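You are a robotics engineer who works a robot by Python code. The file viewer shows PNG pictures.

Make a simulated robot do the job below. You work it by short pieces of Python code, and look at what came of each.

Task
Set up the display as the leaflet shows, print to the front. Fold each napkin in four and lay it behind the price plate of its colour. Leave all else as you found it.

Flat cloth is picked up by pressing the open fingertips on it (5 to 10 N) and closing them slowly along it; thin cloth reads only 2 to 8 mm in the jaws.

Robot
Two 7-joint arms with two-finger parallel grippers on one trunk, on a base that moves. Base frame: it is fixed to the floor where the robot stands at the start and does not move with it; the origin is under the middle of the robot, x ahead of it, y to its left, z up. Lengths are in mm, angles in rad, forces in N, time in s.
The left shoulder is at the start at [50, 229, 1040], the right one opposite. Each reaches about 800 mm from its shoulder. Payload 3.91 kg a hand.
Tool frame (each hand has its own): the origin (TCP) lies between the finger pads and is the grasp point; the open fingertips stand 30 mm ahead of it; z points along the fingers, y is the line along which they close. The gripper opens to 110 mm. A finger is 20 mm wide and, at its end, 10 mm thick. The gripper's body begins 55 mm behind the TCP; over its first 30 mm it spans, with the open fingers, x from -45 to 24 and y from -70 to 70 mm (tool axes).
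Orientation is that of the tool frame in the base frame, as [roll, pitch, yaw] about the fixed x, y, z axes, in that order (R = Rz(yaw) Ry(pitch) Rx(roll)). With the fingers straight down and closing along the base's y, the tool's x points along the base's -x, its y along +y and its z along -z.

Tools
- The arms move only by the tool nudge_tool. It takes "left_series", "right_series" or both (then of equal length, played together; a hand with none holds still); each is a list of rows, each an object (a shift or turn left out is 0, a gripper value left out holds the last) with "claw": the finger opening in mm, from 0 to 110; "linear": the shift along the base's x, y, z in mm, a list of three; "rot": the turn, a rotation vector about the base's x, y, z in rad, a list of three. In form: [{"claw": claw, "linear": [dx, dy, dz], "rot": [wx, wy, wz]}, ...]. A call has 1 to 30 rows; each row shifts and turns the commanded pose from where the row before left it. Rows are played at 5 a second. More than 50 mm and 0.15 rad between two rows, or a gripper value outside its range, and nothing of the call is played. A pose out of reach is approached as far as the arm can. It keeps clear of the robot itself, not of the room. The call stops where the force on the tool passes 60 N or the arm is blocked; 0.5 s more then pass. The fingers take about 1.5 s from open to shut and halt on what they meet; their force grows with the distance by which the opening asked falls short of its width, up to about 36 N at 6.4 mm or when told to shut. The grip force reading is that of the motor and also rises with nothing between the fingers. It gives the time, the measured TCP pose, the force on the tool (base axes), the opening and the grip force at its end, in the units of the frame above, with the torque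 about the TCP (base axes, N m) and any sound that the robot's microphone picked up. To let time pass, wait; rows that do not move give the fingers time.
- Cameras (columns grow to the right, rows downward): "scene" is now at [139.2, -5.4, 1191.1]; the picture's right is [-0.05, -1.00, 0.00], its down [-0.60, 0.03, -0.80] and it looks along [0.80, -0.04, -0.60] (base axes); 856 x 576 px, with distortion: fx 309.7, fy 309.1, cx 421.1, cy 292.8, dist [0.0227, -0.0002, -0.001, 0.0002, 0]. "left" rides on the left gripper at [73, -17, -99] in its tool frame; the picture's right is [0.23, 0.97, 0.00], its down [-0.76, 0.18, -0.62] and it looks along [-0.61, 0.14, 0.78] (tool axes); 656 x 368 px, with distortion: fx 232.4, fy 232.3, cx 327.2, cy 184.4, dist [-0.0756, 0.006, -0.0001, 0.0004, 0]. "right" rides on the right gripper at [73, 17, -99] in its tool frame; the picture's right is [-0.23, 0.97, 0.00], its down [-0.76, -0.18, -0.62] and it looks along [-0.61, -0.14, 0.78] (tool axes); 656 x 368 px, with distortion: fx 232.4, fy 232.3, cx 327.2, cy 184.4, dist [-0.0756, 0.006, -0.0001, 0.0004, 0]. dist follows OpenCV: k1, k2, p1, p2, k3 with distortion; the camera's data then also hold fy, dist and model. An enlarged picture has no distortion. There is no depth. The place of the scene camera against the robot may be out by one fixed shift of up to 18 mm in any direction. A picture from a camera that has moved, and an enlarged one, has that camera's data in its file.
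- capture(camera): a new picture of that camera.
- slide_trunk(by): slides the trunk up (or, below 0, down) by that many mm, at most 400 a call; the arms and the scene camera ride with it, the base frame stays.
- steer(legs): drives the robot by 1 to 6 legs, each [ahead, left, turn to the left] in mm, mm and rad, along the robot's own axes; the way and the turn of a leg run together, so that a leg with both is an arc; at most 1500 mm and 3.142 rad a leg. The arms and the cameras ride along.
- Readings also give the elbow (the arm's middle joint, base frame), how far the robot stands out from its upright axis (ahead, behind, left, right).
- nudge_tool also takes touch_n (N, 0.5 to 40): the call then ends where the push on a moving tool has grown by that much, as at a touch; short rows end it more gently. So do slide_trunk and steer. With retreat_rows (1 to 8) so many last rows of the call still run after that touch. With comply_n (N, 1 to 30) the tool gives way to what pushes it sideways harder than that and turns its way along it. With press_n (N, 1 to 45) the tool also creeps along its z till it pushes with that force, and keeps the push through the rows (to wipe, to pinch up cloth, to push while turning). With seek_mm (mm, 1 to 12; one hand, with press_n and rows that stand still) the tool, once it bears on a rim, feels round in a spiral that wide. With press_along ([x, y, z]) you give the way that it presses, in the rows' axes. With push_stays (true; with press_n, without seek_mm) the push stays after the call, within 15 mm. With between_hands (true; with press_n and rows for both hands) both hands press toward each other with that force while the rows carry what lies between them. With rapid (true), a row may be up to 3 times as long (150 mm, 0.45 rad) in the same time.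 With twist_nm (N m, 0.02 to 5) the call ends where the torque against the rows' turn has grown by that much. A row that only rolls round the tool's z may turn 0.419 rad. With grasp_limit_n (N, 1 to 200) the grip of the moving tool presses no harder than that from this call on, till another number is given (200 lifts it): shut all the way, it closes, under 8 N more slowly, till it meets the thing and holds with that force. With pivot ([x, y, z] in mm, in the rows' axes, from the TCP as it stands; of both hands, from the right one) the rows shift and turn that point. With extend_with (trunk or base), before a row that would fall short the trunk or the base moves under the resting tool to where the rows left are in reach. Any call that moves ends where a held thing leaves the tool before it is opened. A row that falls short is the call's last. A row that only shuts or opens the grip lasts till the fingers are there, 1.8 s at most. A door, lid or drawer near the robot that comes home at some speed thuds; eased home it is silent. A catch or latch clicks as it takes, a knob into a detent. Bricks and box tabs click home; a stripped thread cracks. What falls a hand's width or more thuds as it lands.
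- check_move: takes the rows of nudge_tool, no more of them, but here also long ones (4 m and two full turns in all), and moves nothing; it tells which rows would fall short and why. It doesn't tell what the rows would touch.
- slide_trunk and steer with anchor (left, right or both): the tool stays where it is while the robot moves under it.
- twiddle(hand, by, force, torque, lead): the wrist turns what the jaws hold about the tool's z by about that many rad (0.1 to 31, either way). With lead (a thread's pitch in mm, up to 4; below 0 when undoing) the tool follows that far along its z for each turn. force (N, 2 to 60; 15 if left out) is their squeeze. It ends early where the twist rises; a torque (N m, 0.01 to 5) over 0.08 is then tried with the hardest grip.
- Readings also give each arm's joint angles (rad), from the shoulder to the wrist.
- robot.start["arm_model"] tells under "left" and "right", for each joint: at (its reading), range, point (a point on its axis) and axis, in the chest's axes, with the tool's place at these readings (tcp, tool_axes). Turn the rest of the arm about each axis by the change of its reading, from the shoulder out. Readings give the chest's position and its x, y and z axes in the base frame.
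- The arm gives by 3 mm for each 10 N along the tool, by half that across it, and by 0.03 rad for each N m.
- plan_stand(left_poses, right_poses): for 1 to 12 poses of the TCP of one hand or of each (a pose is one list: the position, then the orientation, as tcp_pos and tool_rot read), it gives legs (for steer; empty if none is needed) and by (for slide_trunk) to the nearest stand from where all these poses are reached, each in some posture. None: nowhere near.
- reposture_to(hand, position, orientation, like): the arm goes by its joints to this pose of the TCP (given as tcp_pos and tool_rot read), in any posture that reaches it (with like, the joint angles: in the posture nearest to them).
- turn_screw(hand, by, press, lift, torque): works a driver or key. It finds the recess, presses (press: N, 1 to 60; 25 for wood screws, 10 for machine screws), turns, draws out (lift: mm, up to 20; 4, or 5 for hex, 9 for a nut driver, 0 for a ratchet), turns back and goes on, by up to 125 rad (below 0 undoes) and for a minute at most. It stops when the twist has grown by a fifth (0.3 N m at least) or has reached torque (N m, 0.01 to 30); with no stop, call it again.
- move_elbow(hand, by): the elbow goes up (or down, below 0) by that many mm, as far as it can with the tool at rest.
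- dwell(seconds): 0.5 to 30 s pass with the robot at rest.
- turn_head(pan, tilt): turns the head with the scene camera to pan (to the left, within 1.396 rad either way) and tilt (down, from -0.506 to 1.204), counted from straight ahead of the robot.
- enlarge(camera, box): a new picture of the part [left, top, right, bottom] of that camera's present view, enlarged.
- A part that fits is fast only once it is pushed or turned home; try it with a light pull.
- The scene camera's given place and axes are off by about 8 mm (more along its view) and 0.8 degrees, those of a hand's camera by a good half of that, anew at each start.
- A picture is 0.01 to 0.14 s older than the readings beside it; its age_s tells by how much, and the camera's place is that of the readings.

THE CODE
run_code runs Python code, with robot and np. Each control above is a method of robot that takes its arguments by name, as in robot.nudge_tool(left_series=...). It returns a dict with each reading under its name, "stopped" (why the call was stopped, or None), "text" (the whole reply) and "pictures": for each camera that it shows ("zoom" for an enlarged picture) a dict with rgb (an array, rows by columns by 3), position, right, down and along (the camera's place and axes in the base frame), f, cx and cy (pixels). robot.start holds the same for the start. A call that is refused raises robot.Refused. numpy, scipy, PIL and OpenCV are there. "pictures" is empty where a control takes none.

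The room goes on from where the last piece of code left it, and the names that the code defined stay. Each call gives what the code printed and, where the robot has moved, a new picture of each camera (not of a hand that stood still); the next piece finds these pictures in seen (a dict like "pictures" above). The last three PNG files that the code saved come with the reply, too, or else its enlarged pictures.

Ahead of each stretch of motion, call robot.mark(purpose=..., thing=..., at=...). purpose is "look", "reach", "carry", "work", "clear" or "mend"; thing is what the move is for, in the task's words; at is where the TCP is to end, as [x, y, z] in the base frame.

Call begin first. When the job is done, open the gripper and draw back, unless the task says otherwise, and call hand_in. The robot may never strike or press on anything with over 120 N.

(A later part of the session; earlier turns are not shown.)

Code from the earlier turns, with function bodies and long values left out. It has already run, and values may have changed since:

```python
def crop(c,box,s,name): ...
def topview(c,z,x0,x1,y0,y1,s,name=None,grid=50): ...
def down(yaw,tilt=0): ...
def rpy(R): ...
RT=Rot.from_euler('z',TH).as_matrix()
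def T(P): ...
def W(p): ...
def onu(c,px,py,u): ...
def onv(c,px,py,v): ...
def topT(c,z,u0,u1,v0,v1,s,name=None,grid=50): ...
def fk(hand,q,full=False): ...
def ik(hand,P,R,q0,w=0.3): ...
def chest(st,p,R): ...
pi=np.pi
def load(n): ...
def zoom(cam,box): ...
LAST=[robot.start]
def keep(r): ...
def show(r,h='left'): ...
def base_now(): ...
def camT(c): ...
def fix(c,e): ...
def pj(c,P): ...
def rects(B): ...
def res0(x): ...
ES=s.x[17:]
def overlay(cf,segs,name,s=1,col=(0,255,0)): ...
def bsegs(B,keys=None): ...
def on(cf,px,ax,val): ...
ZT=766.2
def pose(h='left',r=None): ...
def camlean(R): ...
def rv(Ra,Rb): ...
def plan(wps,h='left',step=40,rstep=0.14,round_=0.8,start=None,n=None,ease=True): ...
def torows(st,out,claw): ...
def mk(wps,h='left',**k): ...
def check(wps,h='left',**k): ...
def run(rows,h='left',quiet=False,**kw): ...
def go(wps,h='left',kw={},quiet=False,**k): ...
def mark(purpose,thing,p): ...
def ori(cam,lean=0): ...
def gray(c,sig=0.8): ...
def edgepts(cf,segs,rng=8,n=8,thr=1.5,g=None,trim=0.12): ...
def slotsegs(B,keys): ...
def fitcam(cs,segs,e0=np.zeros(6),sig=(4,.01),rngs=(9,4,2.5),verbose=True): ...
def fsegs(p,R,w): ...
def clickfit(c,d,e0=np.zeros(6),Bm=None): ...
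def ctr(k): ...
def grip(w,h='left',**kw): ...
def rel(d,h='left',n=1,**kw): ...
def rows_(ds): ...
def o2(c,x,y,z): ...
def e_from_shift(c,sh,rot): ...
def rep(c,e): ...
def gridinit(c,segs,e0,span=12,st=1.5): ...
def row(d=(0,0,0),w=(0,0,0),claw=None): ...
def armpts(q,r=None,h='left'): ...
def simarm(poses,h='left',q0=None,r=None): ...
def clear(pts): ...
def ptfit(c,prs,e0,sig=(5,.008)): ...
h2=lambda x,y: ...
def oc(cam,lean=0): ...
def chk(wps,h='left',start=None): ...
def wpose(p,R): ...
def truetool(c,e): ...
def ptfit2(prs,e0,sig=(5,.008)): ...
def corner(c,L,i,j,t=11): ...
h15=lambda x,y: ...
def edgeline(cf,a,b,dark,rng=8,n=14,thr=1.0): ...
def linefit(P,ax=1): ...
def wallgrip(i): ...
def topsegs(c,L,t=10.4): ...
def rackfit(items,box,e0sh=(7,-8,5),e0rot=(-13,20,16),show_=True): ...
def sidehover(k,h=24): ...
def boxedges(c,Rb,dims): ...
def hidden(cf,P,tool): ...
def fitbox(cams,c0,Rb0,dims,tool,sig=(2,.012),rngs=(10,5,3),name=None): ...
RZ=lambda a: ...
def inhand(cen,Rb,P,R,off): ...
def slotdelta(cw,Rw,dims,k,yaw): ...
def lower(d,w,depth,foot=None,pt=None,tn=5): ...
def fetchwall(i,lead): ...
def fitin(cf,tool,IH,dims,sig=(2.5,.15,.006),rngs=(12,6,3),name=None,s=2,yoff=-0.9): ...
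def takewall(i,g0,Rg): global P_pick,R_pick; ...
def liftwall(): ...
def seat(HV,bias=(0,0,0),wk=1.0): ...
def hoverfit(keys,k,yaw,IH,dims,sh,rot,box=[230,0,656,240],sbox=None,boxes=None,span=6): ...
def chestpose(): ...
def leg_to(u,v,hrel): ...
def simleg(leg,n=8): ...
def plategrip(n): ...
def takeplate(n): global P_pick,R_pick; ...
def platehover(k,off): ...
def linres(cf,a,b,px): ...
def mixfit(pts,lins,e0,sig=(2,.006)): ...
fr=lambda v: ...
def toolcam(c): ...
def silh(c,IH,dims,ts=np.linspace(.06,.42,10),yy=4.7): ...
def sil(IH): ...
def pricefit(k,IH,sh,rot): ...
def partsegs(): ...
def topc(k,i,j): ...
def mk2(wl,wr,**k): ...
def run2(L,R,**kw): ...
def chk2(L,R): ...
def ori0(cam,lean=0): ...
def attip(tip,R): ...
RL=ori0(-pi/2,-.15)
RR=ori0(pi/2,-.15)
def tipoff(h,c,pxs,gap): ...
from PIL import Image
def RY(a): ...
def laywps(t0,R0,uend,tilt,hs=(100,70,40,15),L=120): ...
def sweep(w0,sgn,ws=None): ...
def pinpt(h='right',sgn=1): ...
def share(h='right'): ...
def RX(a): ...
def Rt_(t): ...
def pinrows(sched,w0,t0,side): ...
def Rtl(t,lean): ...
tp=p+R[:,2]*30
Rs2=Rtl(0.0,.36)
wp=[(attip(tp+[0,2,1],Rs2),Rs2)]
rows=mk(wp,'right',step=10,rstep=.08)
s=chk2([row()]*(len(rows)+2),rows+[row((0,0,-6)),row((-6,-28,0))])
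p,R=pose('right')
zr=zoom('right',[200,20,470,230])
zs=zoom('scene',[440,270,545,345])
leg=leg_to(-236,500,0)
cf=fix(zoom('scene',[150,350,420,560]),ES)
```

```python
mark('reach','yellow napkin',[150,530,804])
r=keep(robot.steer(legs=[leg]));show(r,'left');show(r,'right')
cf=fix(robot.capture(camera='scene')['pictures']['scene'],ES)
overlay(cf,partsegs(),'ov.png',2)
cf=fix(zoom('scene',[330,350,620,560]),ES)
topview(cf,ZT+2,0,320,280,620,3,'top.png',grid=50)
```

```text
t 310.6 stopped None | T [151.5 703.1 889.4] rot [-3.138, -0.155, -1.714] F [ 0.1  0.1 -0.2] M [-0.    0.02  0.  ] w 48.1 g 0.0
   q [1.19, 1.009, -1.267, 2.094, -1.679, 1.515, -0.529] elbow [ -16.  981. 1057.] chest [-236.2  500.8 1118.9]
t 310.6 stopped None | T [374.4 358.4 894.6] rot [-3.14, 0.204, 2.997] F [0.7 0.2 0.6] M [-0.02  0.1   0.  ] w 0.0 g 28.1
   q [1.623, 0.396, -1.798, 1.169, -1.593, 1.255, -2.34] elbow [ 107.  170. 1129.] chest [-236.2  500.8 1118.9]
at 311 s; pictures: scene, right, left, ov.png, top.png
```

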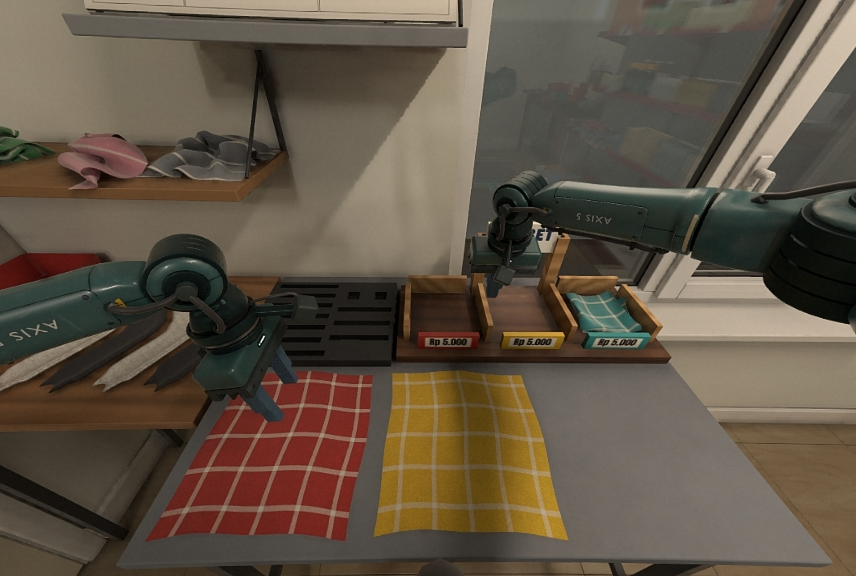

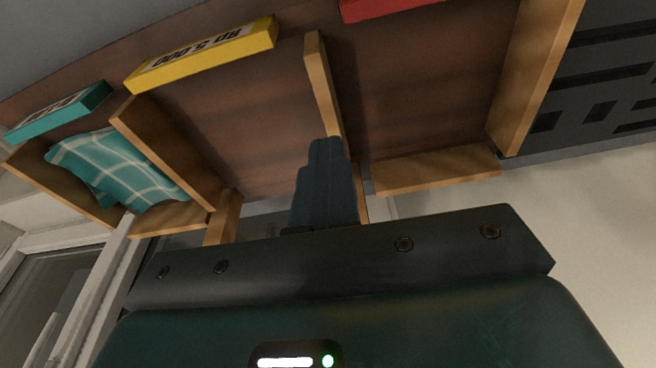

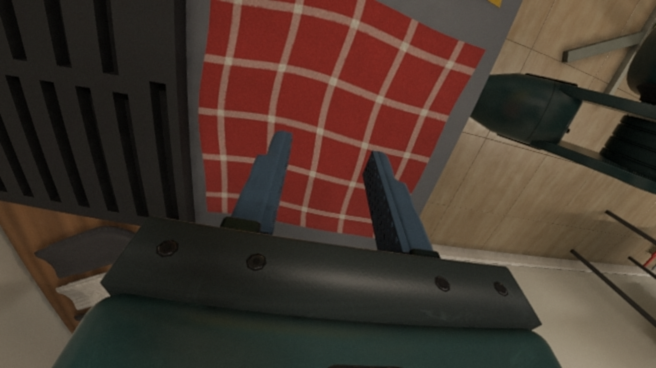

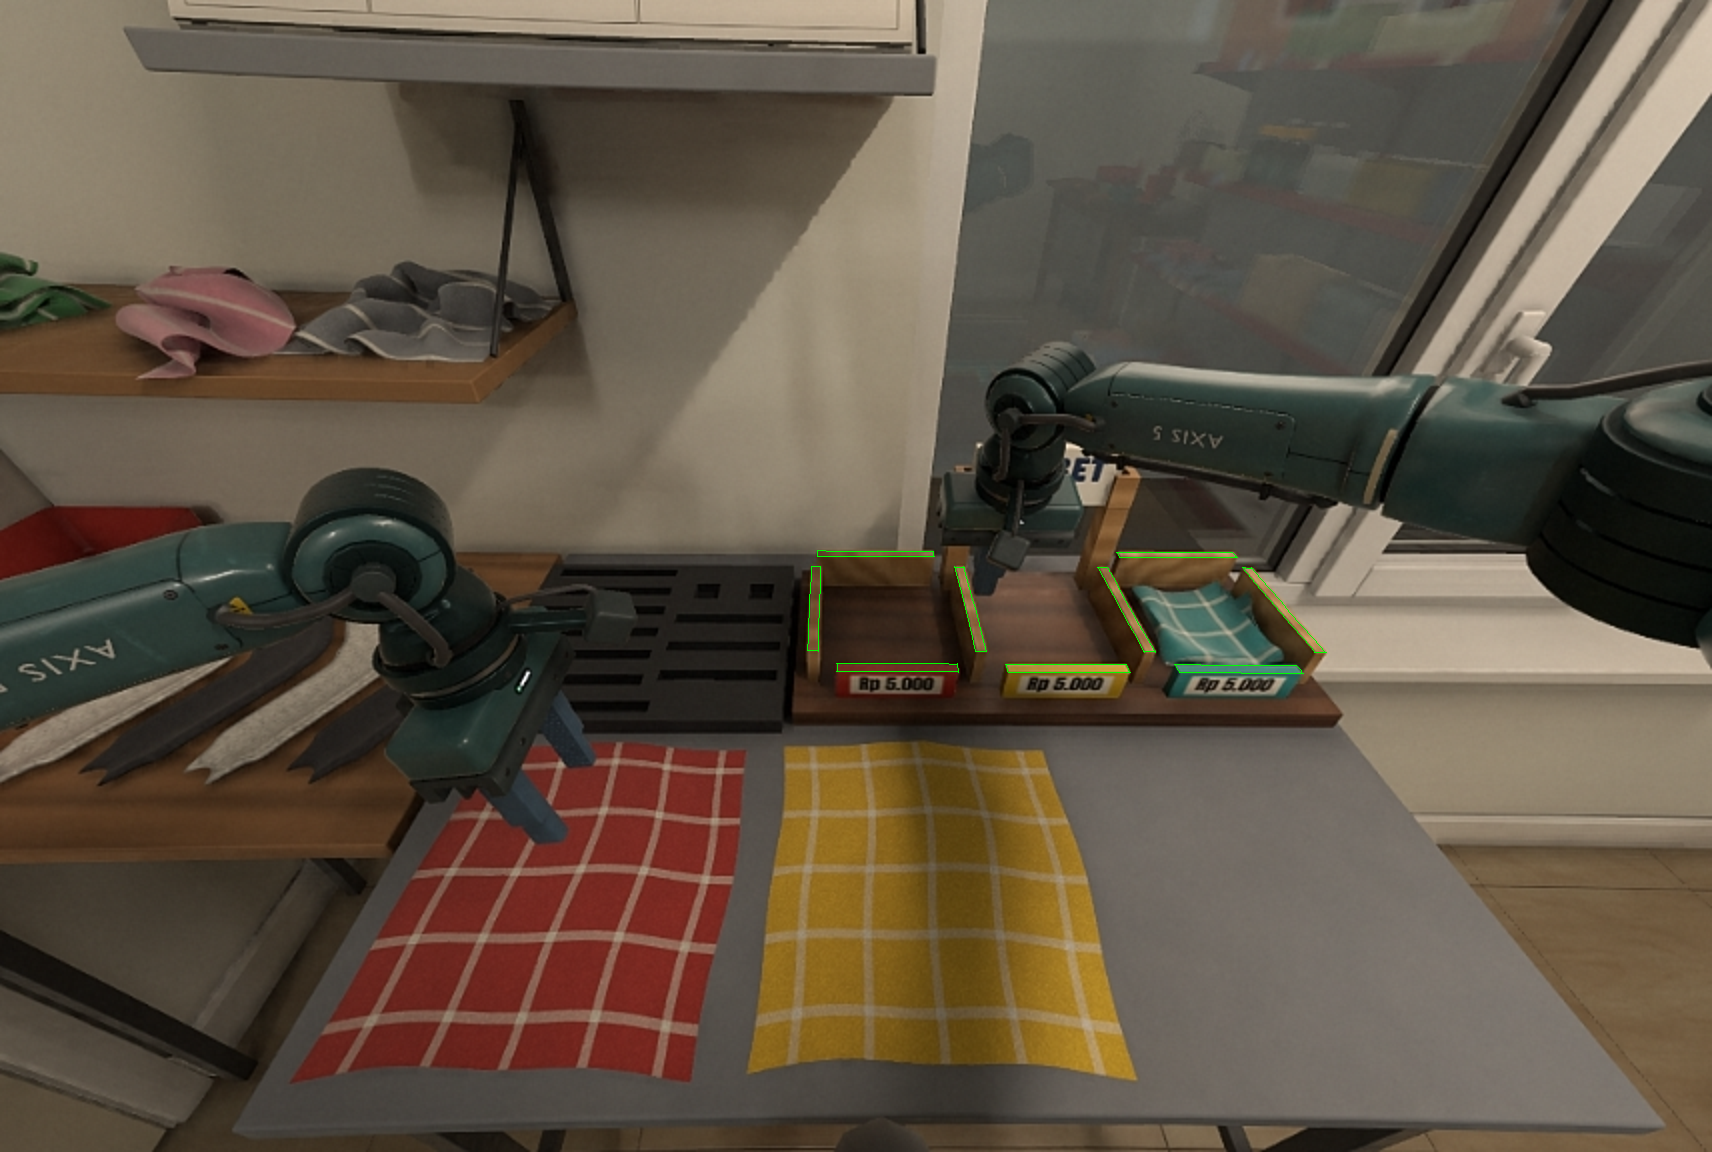

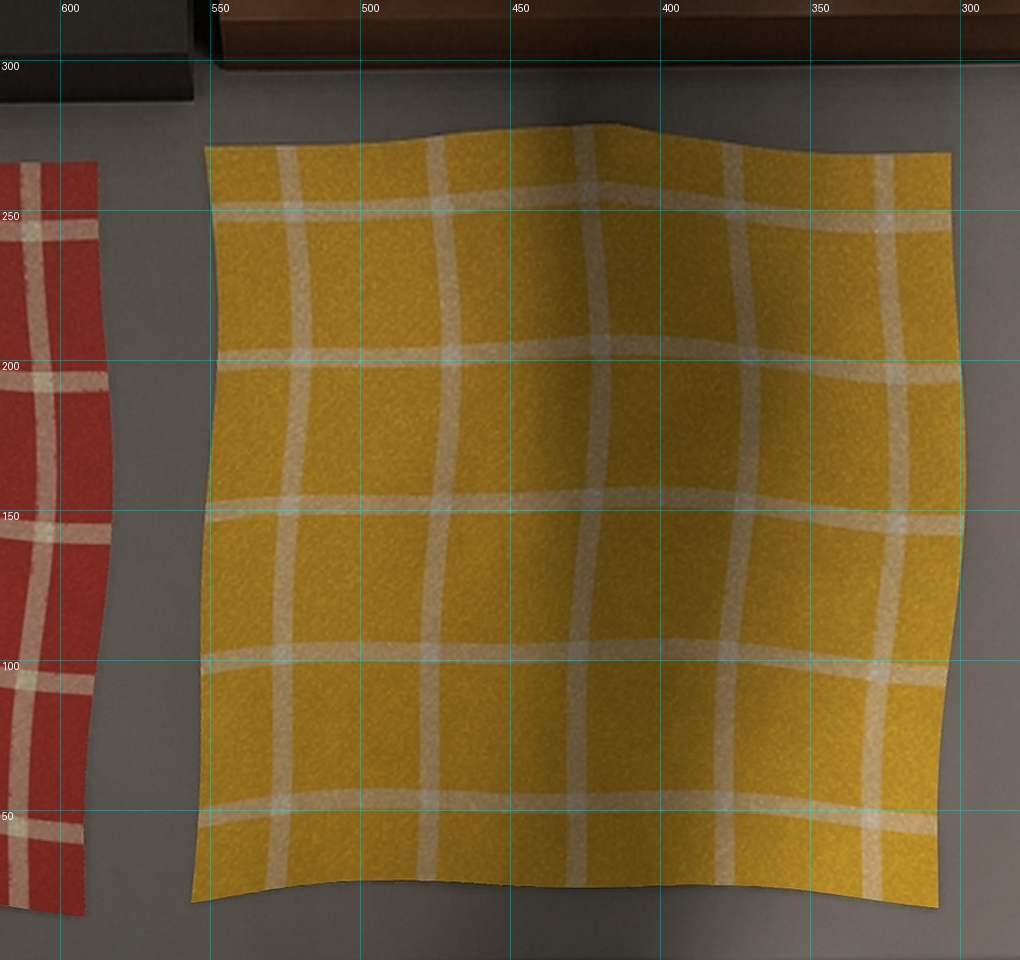

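```python
tl=np.array([152.,529.5,760+16]);tr=np.array([144.,327.5,760+16])
wl=[(attip(tl+[0,15,45],RL),RL,50),(attip(tl,RL),RL,50)]
Rm=ori0(pi*.72,0)
wr=[(attip([260,340,760+100],Rm),Rm,50),(attip(tr+[8,0,45],RR),RR,50),(attip(tr,RR),RR,50)]
L_,R_=mk2(wl,wr,step=36)
for x in L_: x.pop('claw')
for x in R_: x['claw']=50.
s=chk2(L_,R_);print(len(L_),s)
if s.startswith('every'):
    mark('reach','yellow napkin',wl[-1][0])
    r=run2(L_,R_)
    for h in ['left','right']:
        c=robot.capture(camera=h)['pictures'][h];globals()['c_'+h]=c
        Image.fromarray(c['rgb']).resize((1312,736),Image.LANCZOS).save(f'h_{h}.png')
```

```text
15 every row is in reach
t 314.1 stopped None | T [151.7 532.5 805.6] rot [-3.141, -0.148, -1.705] F [0.1 0.3 0. ] M [-0.04  0.01  0.  ] w 48.1 g 0.1
   q [1.101, 0.466, -1.44, 1.857, -1.963, 1.459, -0.213] elbow [ 70. 850. 992.] chest [-236.1  499.8 1119. ]
   > left joints allow a turn about the tool's z of: [2.793, -3.665]
   > right joints allow a turn about the tool's z of: [3.491, -2.618]
t 314.1 stopped None | T [143.4 321.8 805. ] rot [-3.14, -0.15, 1.437] F [0.5 0.1 0.7] M [-0.03  0.06  0.01] w 50.0 g 0.1
   q [1.482, 0.901, -1.902, 2.037, -1.745, 1.105, -0.414] elbow [  20.   40. 1094.] chest [-236.1  499.8 1119. ]
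   > left joints allow a turn about the tool's z of: [2.793, -3.665]
   > right joints allow a turn about the tool's z of: [3.491, -2.618]
at 314 s; pictures: scene, right, left, h_left.png, h_right.png
```

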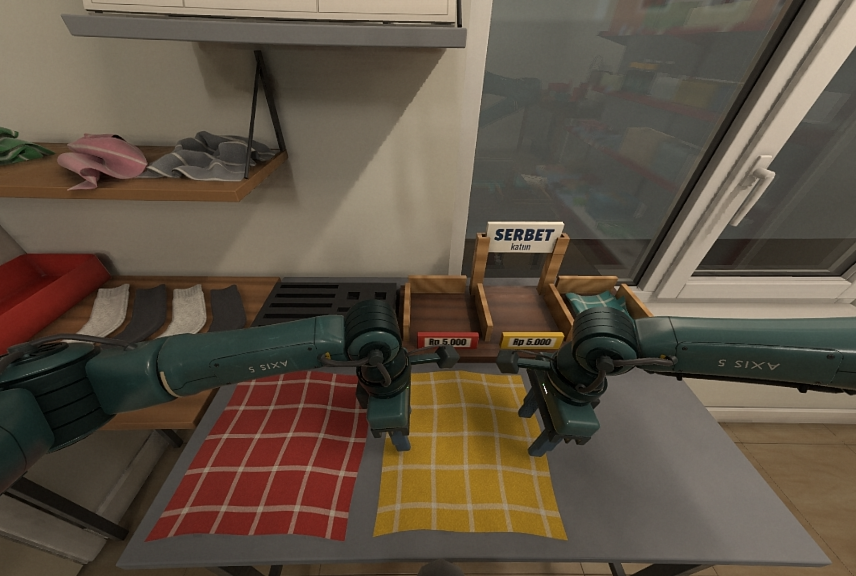

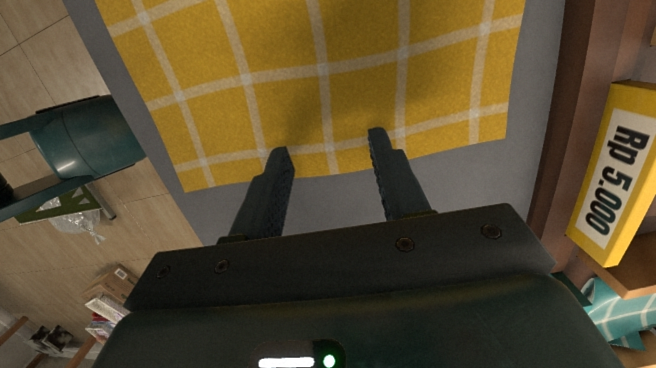

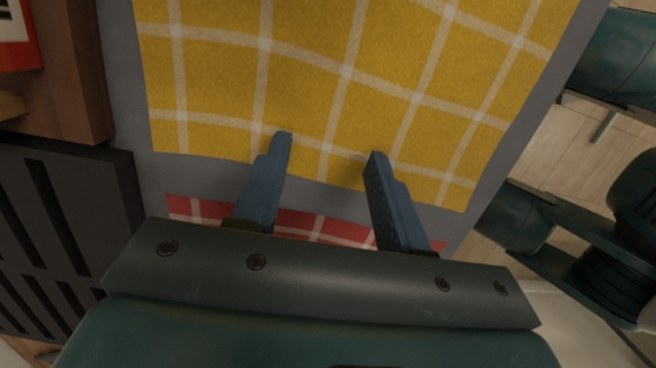

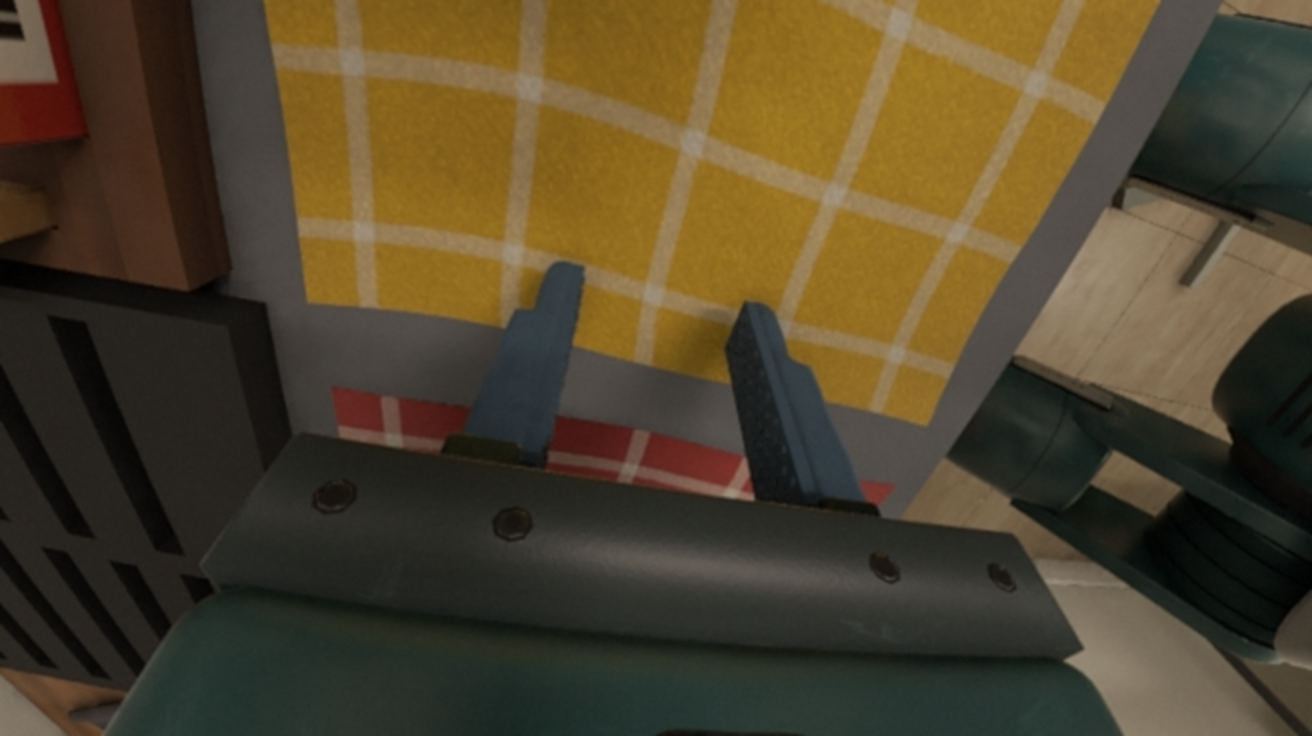

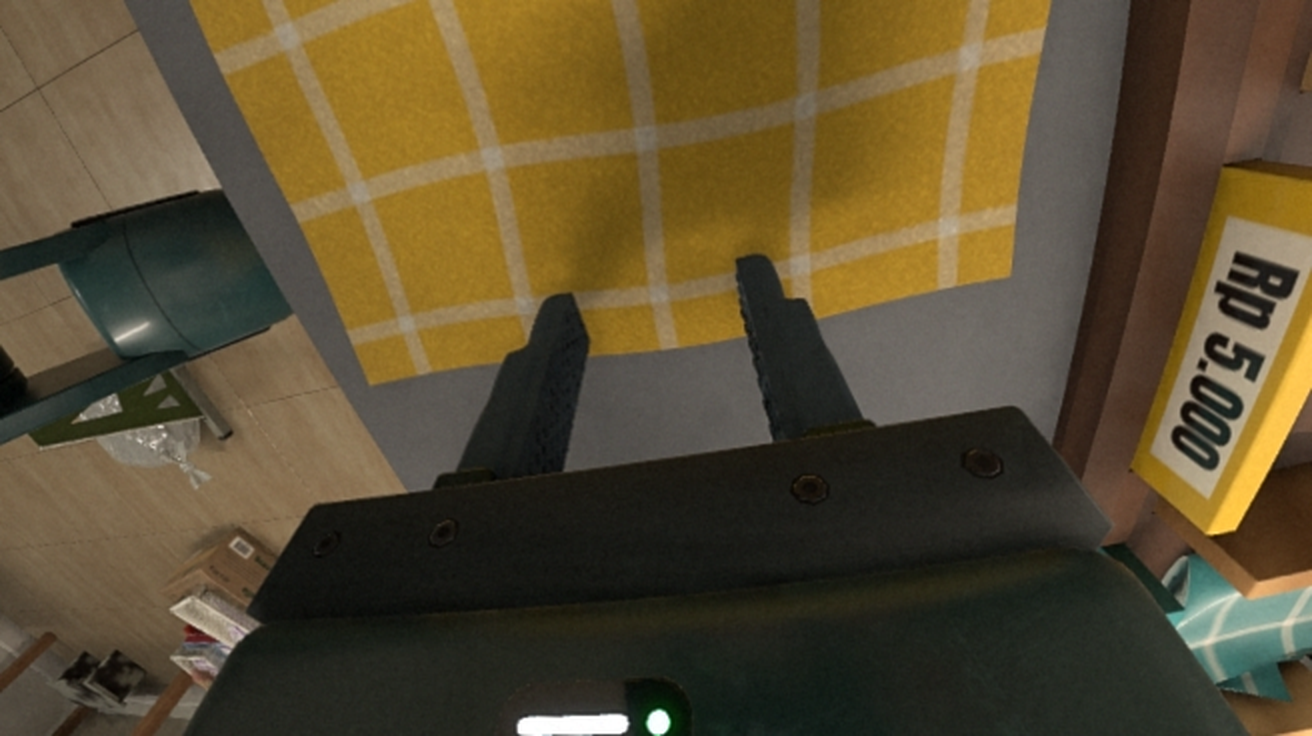

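```python
print('left',tipoff('left',c_left,[(652/2,294/2),(307/2,302/2),(929/2,425/2),(645/2,362/2)],15))
print('right',tipoff('right',c_right,[(659/2,294/2),(371/2,384/2),(1011/2,276/2),(667/2,349/2)],14.5))
```

```text
left [array([1.5, 1.9]), array([118.7,  29.9]), array([-127.7,   33. ]), array([-2.1, 28.5])]
right [array([-0.1, -3.5]), array([-124.5,  -15.9]), array([121.7, -21.7]), array([ -1.9, -25.4])]
at 314 s; pictures: none, as the robot has not moved
```

```python
def FM(h,r=None):
    r=r or LAST[0];return np.array(r[h+'_wrist_force'])@RT,np.array(r[h+'_ft_torque'])@RT
r=run2([row((-1,0,-5)),row((0,0,-5))],[row((-1,1,-5)),row((0,0,-4.5))])
B0_={h:FM(h) for h in ['left','right']}
r=run2([row()]*6,[row()]*6,press_n=9)
def shareu(h):
    F,M=FM(h);F=F-B0_[h][0];M=M-B0_[h][1];return round(float((-M[1]-0.03*F[0])/F[2]*1000),1)
print(shareu('left'),shareu('right'),pose('left')[1][:,1],pose('right')[1][:,1])
```

```text
t 315.0 stopped None | T [150.6 532.7 796. ] rot [-3.141, -0.148, -1.705] F [-0.   0.3  0. ] M [-0.05 -0.01  0.01] w 48.1 g 0.1
   q [1.086, 0.464, -1.452, 1.847, -1.981, 1.442, -0.218] elbow [ 68. 850. 988.] chest [-236.1  499.8 1119. ]
   > left joints allow a turn about the tool's z of: [2.793, -3.665]
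   > right joints allow a turn about the tool's z of: [3.491, -2.618]
t 315.0 stopped None | T [142.9 323.  796.4] rot [-3.14, -0.148, 1.437] F [ 0.4 -0.   0.6] M [-0.01  0.06  0.02] w 50.0 g 0.0
   q [1.463, 0.892, -1.908, 2.026, -1.766, 1.091, -0.408] elbow [  21.   41. 1090.] chest [-236.1  499.8 1119. ]
   > left joints allow a turn about the tool's z of: [2.793, -3.665]
   > right joints allow a turn about the tool's z of: [3.491, -2.618]
t 316.3 stopped None | T [151.4 531.9 789.4] rot [-3.135, -0.145, -1.705] F [-1.7  3.   9.9] M [ 0.13 -0.1   0.06] w 47.9 g 0.1
   q [1.077, 0.457, -1.461, 1.833, -2.0, 1.429, -0.22] elbow [ 67. 848. 985.] chest [-237.2  500.  1119.3]
   > left joints allow a turn about the tool's z of: [2.793, -3.84]
   > right joints allow a turn about the tool's z of: [3.491, -2.618]
t 316.3 stopped None | T [142.8 324.1 788.9] rot [-3.136, -0.143, 1.438] F [ 0.6 -3.1  7.9] M [-0.15  0.26  0.1 ] w 50.0 g 0.0
   q [1.445, 0.878, -1.913, 2.009, -1.775, 1.084, -0.41] elbow [  23.   44. 1086.] chest [-237.2  500.  1119.3]
   > left joints allow a turn about the tool's z of: [2.793, -3.84]
   > right joints allow a turn about the tool's z of: [3.491, -2.618]
14.9 -28.7 [-1.   -0.   -0.01] [ 1.    0.   -0.01]
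at 316 s; pictures: scene, right, left
```

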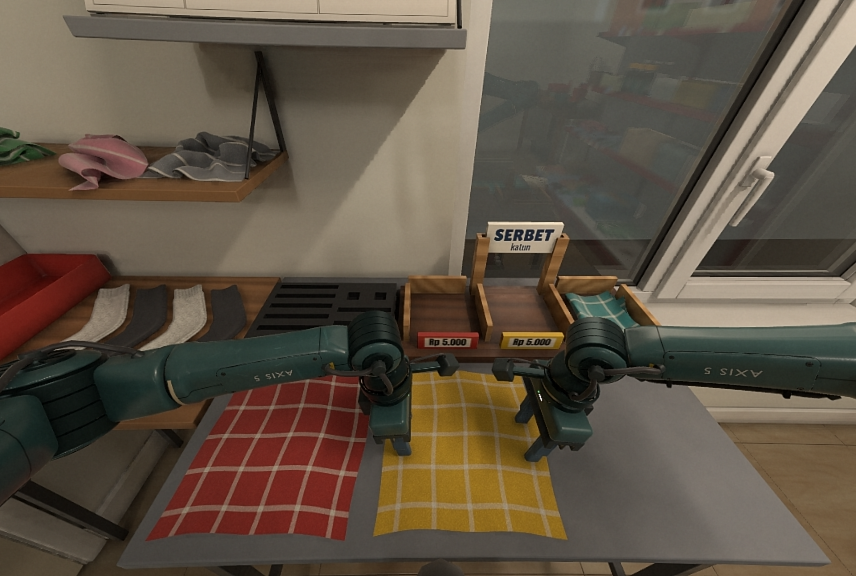

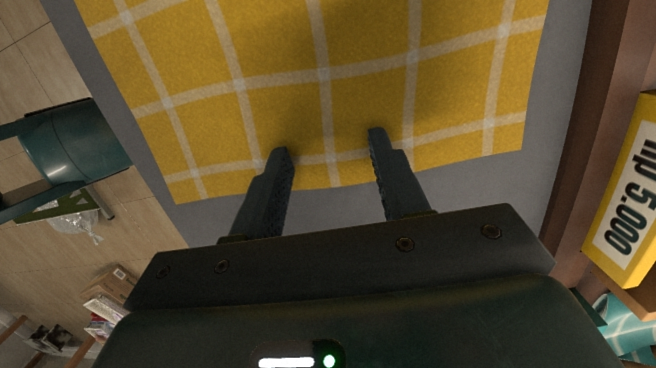

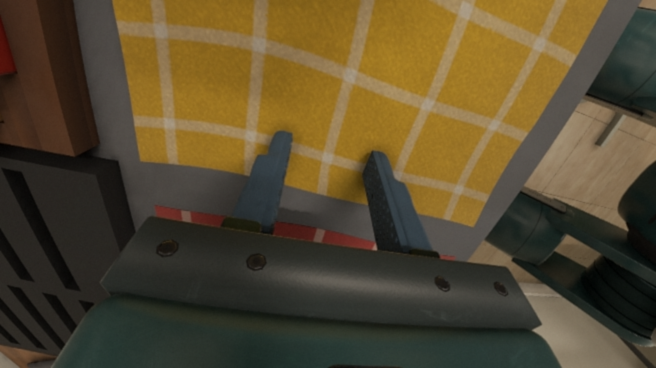

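```python
r=run2([row((0,0,0),(0,-0.003,0))]+[row()]*2,[row((0,0,0),(0,0.009,0))]+[row()]*2,press_n=9)
print(shareu('left'),shareu('right'),pose('left')[1][2,1],pose('right')[1][2,1])
```

```text
t 317.1 stopped None | T [151.4 531.9 789.5] rot [-3.135, -0.145, -1.705] F [-1.3  1.8  7.1] M [ 0.04 -0.09  0.04] w 48.1 g 0.1
   q [1.077, 0.459, -1.461, 1.834, -1.998, 1.431, -0.22] elbow [ 67. 848. 985.] chest [-237.   499.8 1119.1]
   > left joints allow a turn about the tool's z of: [2.793, -3.84]
   > right joints allow a turn about the tool's z of: [3.491, -2.618]
t 317.1 stopped None | T [142.9 323.9 788.8] rot [-3.135, -0.147, 1.433] F [ 0.6 -3.2  7.7] M [-0.16  0.25  0.13] w 50.0 g 0.0
   q [1.445, 0.88, -1.911, 2.007, -1.772, 1.082, -0.408] elbow [  23.   43. 1086.] chest [-237.   499.8 1119.1]
   > left joints allow a turn about the tool's z of: [2.793, -3.84]
   > right joints allow a turn about the tool's z of: [3.491, -2.618]
16.2 -28.0 -0.00652342240755871 -0.006521504198718289
at 317 s; pictures: scene
```

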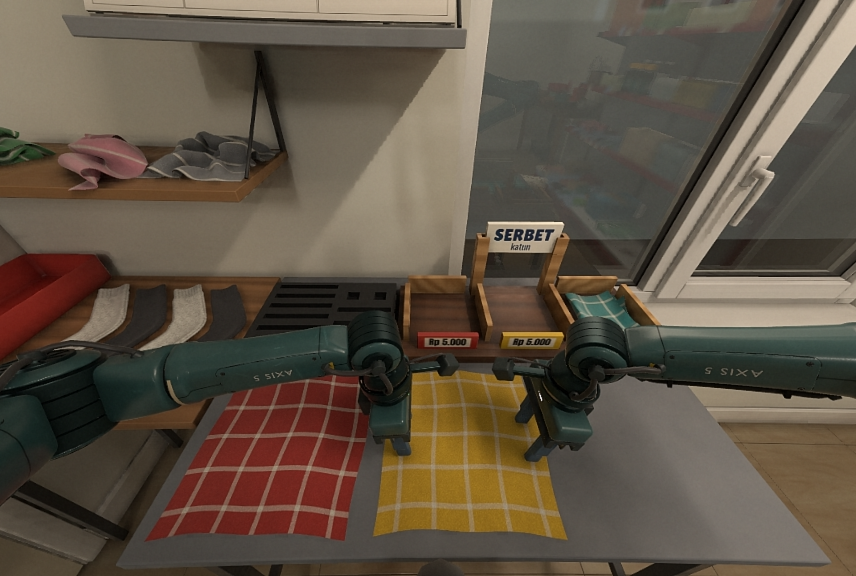

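```python
r=run2([row((0,0,0),(0,-0.004,0))]+[row()]*2,[row((0,0,0),(0,0.010,0))]+[row()]*2,press_n=9)
print(shareu('left'),shareu('right'),pose('left')[1][2,1],pose('right')[1][2,1])
```

```text
t 318.0 stopped None | T [151.3 532.  789.4] rot [-3.131, -0.145, -1.705] F [-0.2  0.9  8.5] M [0.04 0.04 0.01] w 48.1 g 0.0
   q [1.077, 0.459, -1.461, 1.836, -2.002, 1.429, -0.218] elbow [ 67. 848. 985.] chest [-237.1  499.9 1119.2]
   > left joints allow a turn about the tool's z of: [2.793, -3.84]
   > right joints allow a turn about the tool's z of: [3.491, -2.618]
t 318.0 stopped None | T [143.3 324.  788.9] rot [-3.126, -0.146, 1.433] F [-0.8 -1.2  7.4] M [-0.09 -0.04 -0.02] w 49.8 g 0.0
   q [1.445, 0.876, -1.909, 2.0, -1.759, 1.086, -0.417] elbow [  24.   45. 1086.] chest [-237.1  499.9 1119.2]
   > left joints allow a turn about the tool's z of: [2.793, -3.84]
   > right joints allow a turn about the tool's z of: [3.491, -2.618]
-4.3 20.6 -0.010481297275606927 -0.01542613696809822
at 318 s; pictures: scene
```

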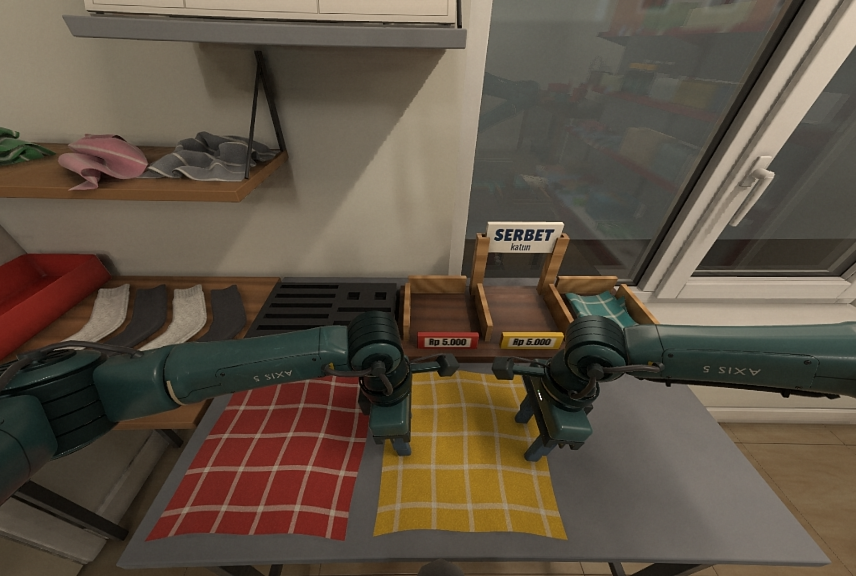

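```python
mark('work','yellow napkin, first fold',[92,530,800])
ws=[43,37,31,25,19,14,0,0,0,0]
L_=[row(claw=w) for w in ws];R_=[row((0,0,0),(0,-0.003,0),claw=ws[0])]+[row(claw=w) for w in ws[1:]]
r=run2(L_,R_,press_n=10)
for h in ['left','right']:
    c=robot.capture(camera=h)['pictures'][h];globals()['c_'+h]=c
    Image.fromarray(c['rgb']).resize((1312,736),Image.LANCZOS).save(f'h_{h}.png')
cf=fix(zoom('scene',[330,350,620,560]),ES)
topview(cf,ZT+2,0,320,280,620,3,'top.png',grid=50)
```

```text
t 325.1 stopped None | T [151.8 530.5 789.8] rot [-3.128, -0.152, -1.705] F [ 1.  -0.7  9.7] M [-0.   -0.04  0.02] w 6.7 g 16.2
   q [1.077, 0.457, -1.461, 1.836, -2.007, 1.424, -0.216] elbow [ 67. 848. 985.] chest [-236.9  500.  1119.2]
   > left joints allow a turn about the tool's z of: [2.793, -3.84]
   > right joints allow a turn about the tool's z of: [3.491, -2.618]
t 325.1 stopped None | T [145.1 325.  788.8] rot [-3.136, -0.155, 1.435] F [ 3.4  0.5 10. ] M [-0.07 -0.04  0.02] w 5.7 g 5.5
   q [1.442, 0.878, -1.904, 1.998, -1.766, 1.077, -0.419] elbow [  23.   44. 1085.] chest [-236.9  500.  1119.2]
   > left joints allow a turn about the tool's z of: [2.793, -3.84]
   > right joints allow a turn about the tool's z of: [3.491, -2.618]
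at 325 s; pictures: scene, right, left, h_left.png, h_right.png, top.png
```

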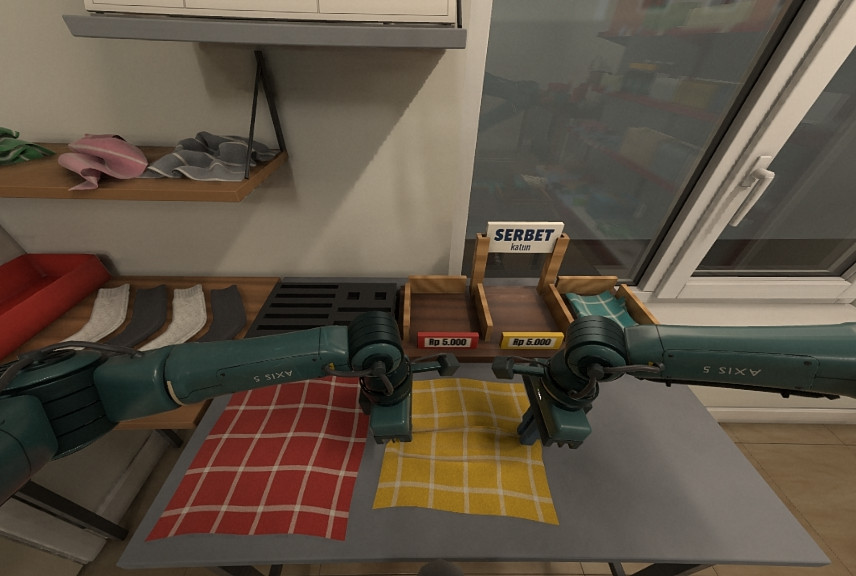

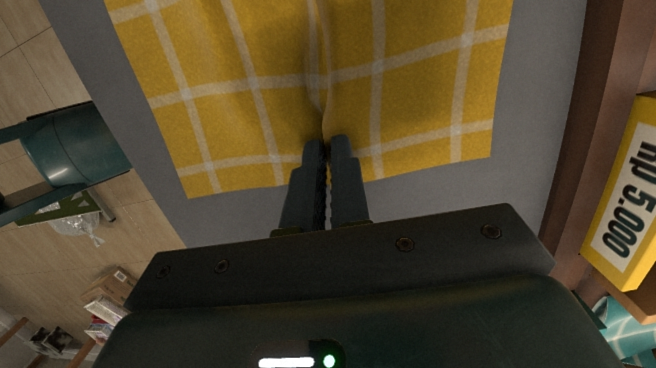

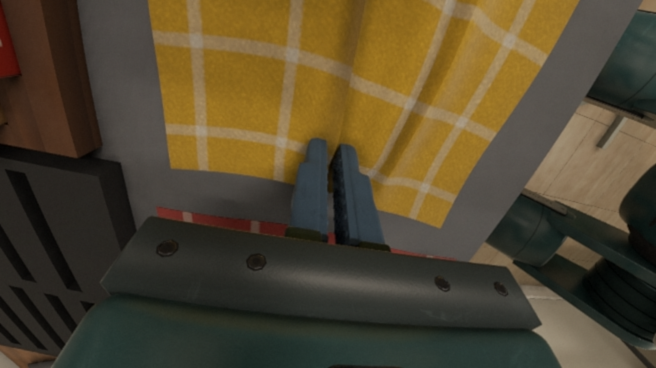

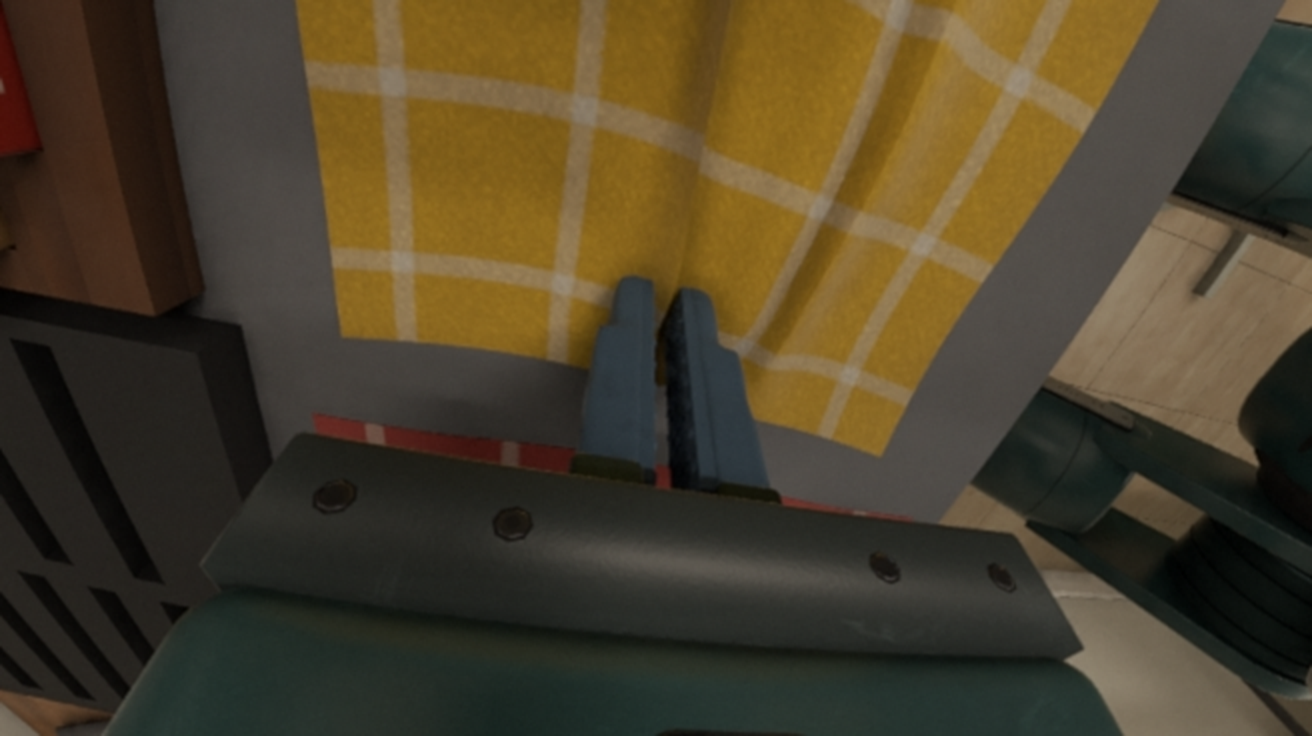

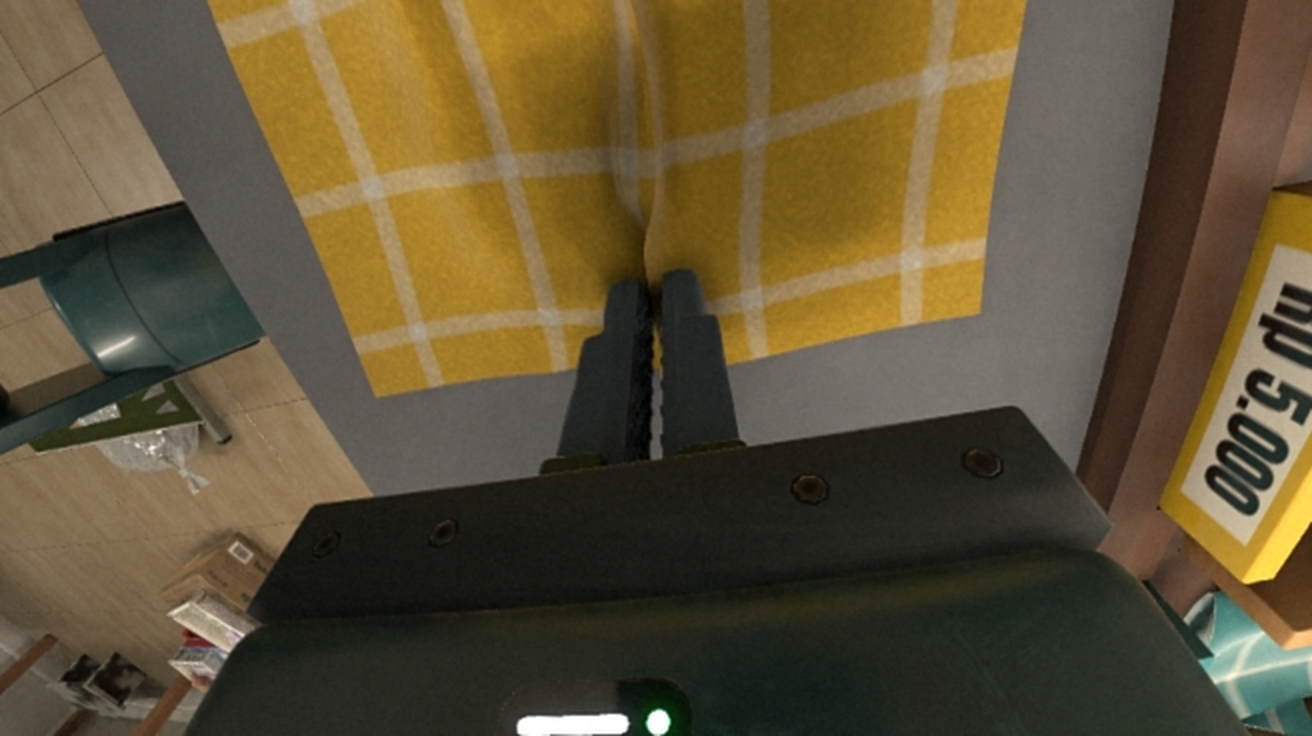

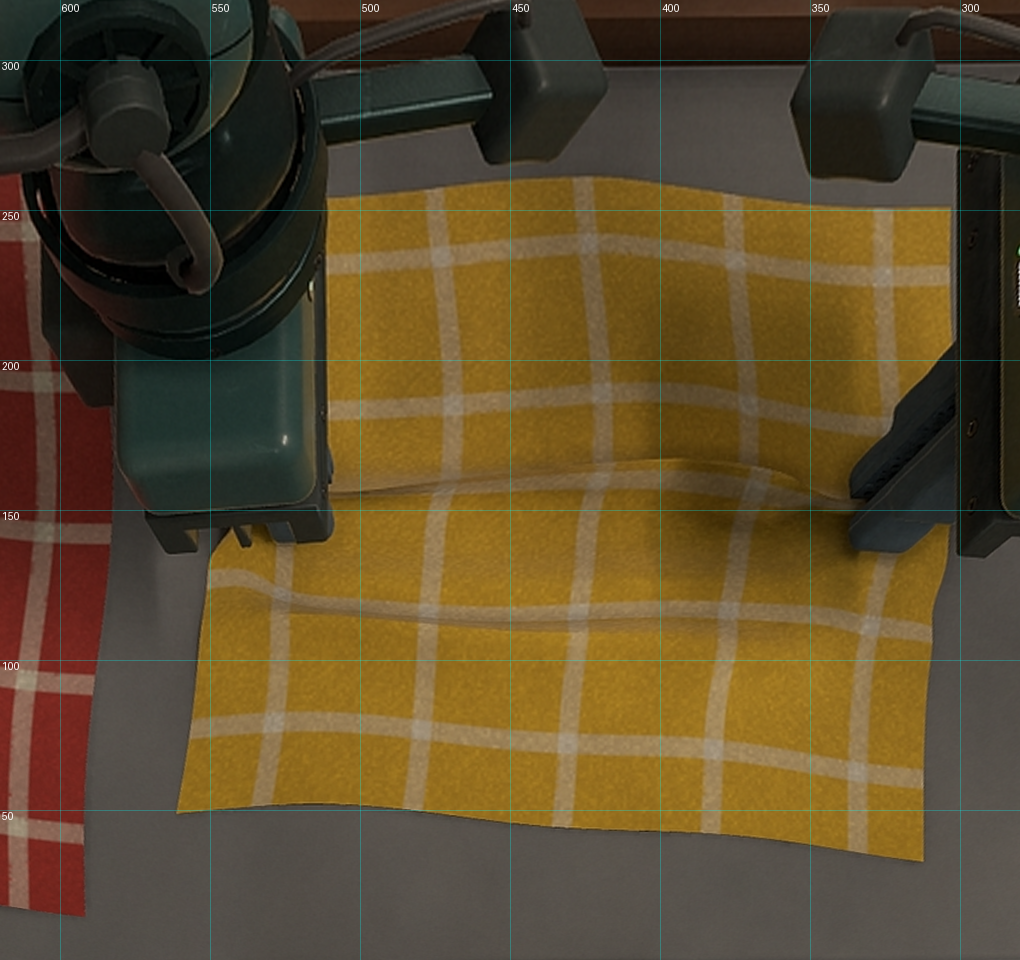

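```python
L_=[row((0,0,6),claw=0),row((1,0,8),claw=0),row((3,0,12)),row((5,0,14))]
r=run2(L_,L_)
for h in ['left','right']:
    c=robot.capture(camera=h)['pictures'][h];globals()['c_'+h]=c
z=zoom('scene',[350,340,600,520]);Image.fromarray(z['rgb']).save('z.png')
```

```text
t 327.1 stopped None | T [160.1 531.6 824. ] rot [-3.131, -0.148, -1.705] F [ 0.2 -0.1 -0.3] M [-0.03  0.03  0.  ] w 1.9 g 36.2
   q [1.134, 0.461, -1.415, 1.854, -1.936, 1.485, -0.216] elbow [  75.  849. 1001.] chest [-236.2  499.7 1119.3]
   > left joints allow a turn about the tool's z of: [2.793, -3.491]
   > right joints allow a turn about the tool's z of: [3.491, -2.443]
t 327.1 stopped None | T [151.8 324.8 823.9] rot [-3.126, -0.153, 1.433] F [0.4 0.3 0.3] M [-0.04  0.06  0.01] w 1.7 g 36.2
   q [1.503, 0.895, -1.857, 2.019, -1.679, 1.154, -0.44] elbow [  22.   41. 1099.] chest [-236.2  499.7 1119.3]
   > left joints allow a turn about the tool's z of: [2.793, -3.491]
   > right joints allow a turn about the tool's z of: [3.491, -2.443]
at 327 s; pictures: scene, right, left, z.png
```

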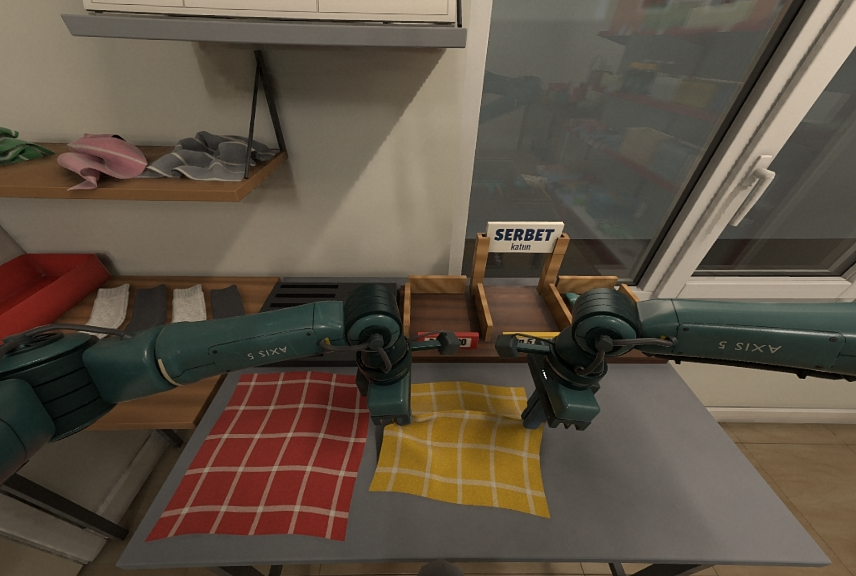

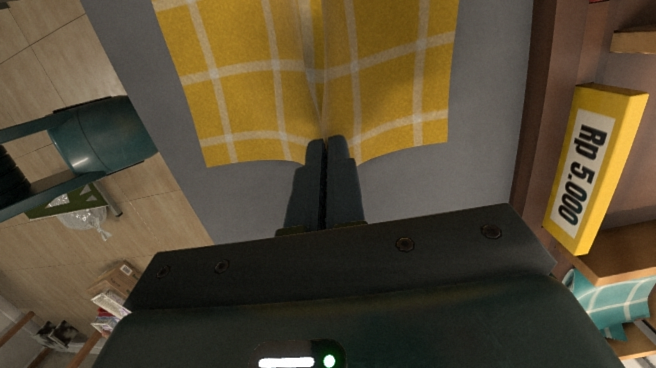

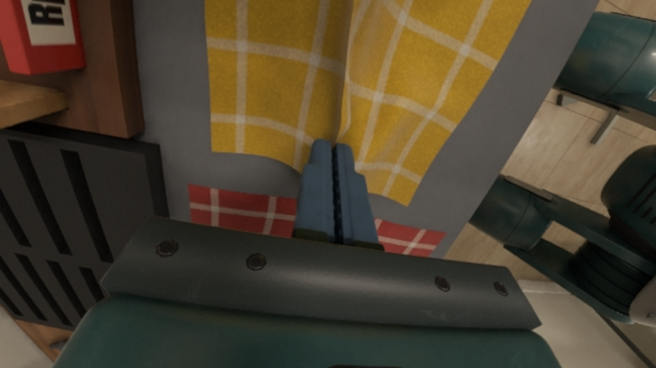

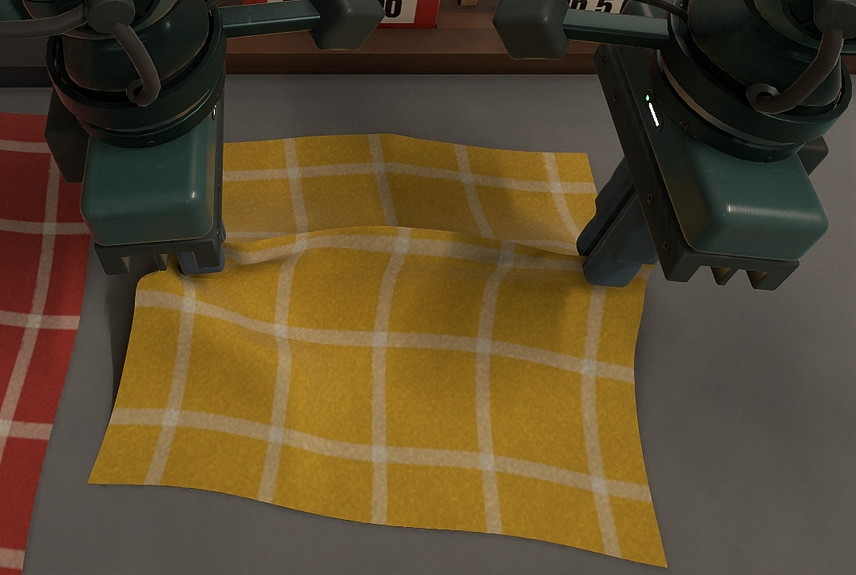

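```python
pl,Rl=pose('left');pr,Rr=pose('right')
tl=pl+Rl[:,2]*30;tr=pr+Rr[:,2]*30;print(tl,tr)
wl=[(attip([185,tl[1],760+95],RL),RL),(attip([215,tl[1],760+132],RL),RL)]
wr=[(attip([182,tr[1],760+95],RR),RR),(attip([214,tr[1],760+132],RR),RR)]
L_,R_=mk2(wl,wr,step=20)
s=chk2(L_,R_);print(len(L_),s)
r=run2(L_,R_)
zs=zoom('scene',[350,310,600,470]);Image.fromarray(zs['rgb']).save('z.png')
```

```text
[160.44 527.13 794.33] [151.32 329.37 794.25]
8 every row is in reach
t 329.2 stopped None | T [214.5 531.7 921.4] rot [3.141, -0.147, -1.711] F [ 0.1  0.  -0.2] M [-0.03  0.01 -0.02] w 1.9 g 36.0
   q [1.325, 0.398, -1.286, 1.689, -1.73, 1.641, -0.33] elbow [ 100.  831. 1051.] chest [-236.3  499.9 1117.4]
   > left joints allow a turn about the tool's z of: [2.618, -3.491]
   > right joints allow a turn about the tool's z of: [3.84, -2.443]
t 329.2 stopped None | T [213.7 325.  921.4] rot [3.14, -0.146, 1.435] F [0.5 0.3 0.3] M [-0.04  0.06  0.  ] w 1.7 g 35.4
   q [1.686, 0.827, -1.742, 1.843, -1.44, 1.344, -0.578] elbow [  37.   56. 1140.] chest [-236.3  499.9 1117.4]
   > left joints allow a turn about the tool's z of: [2.618, -3.491]
   > right joints allow a turn about the tool's z of: [3.84, -2.443]
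at 329 s; pictures: scene, right, left, z.png
```

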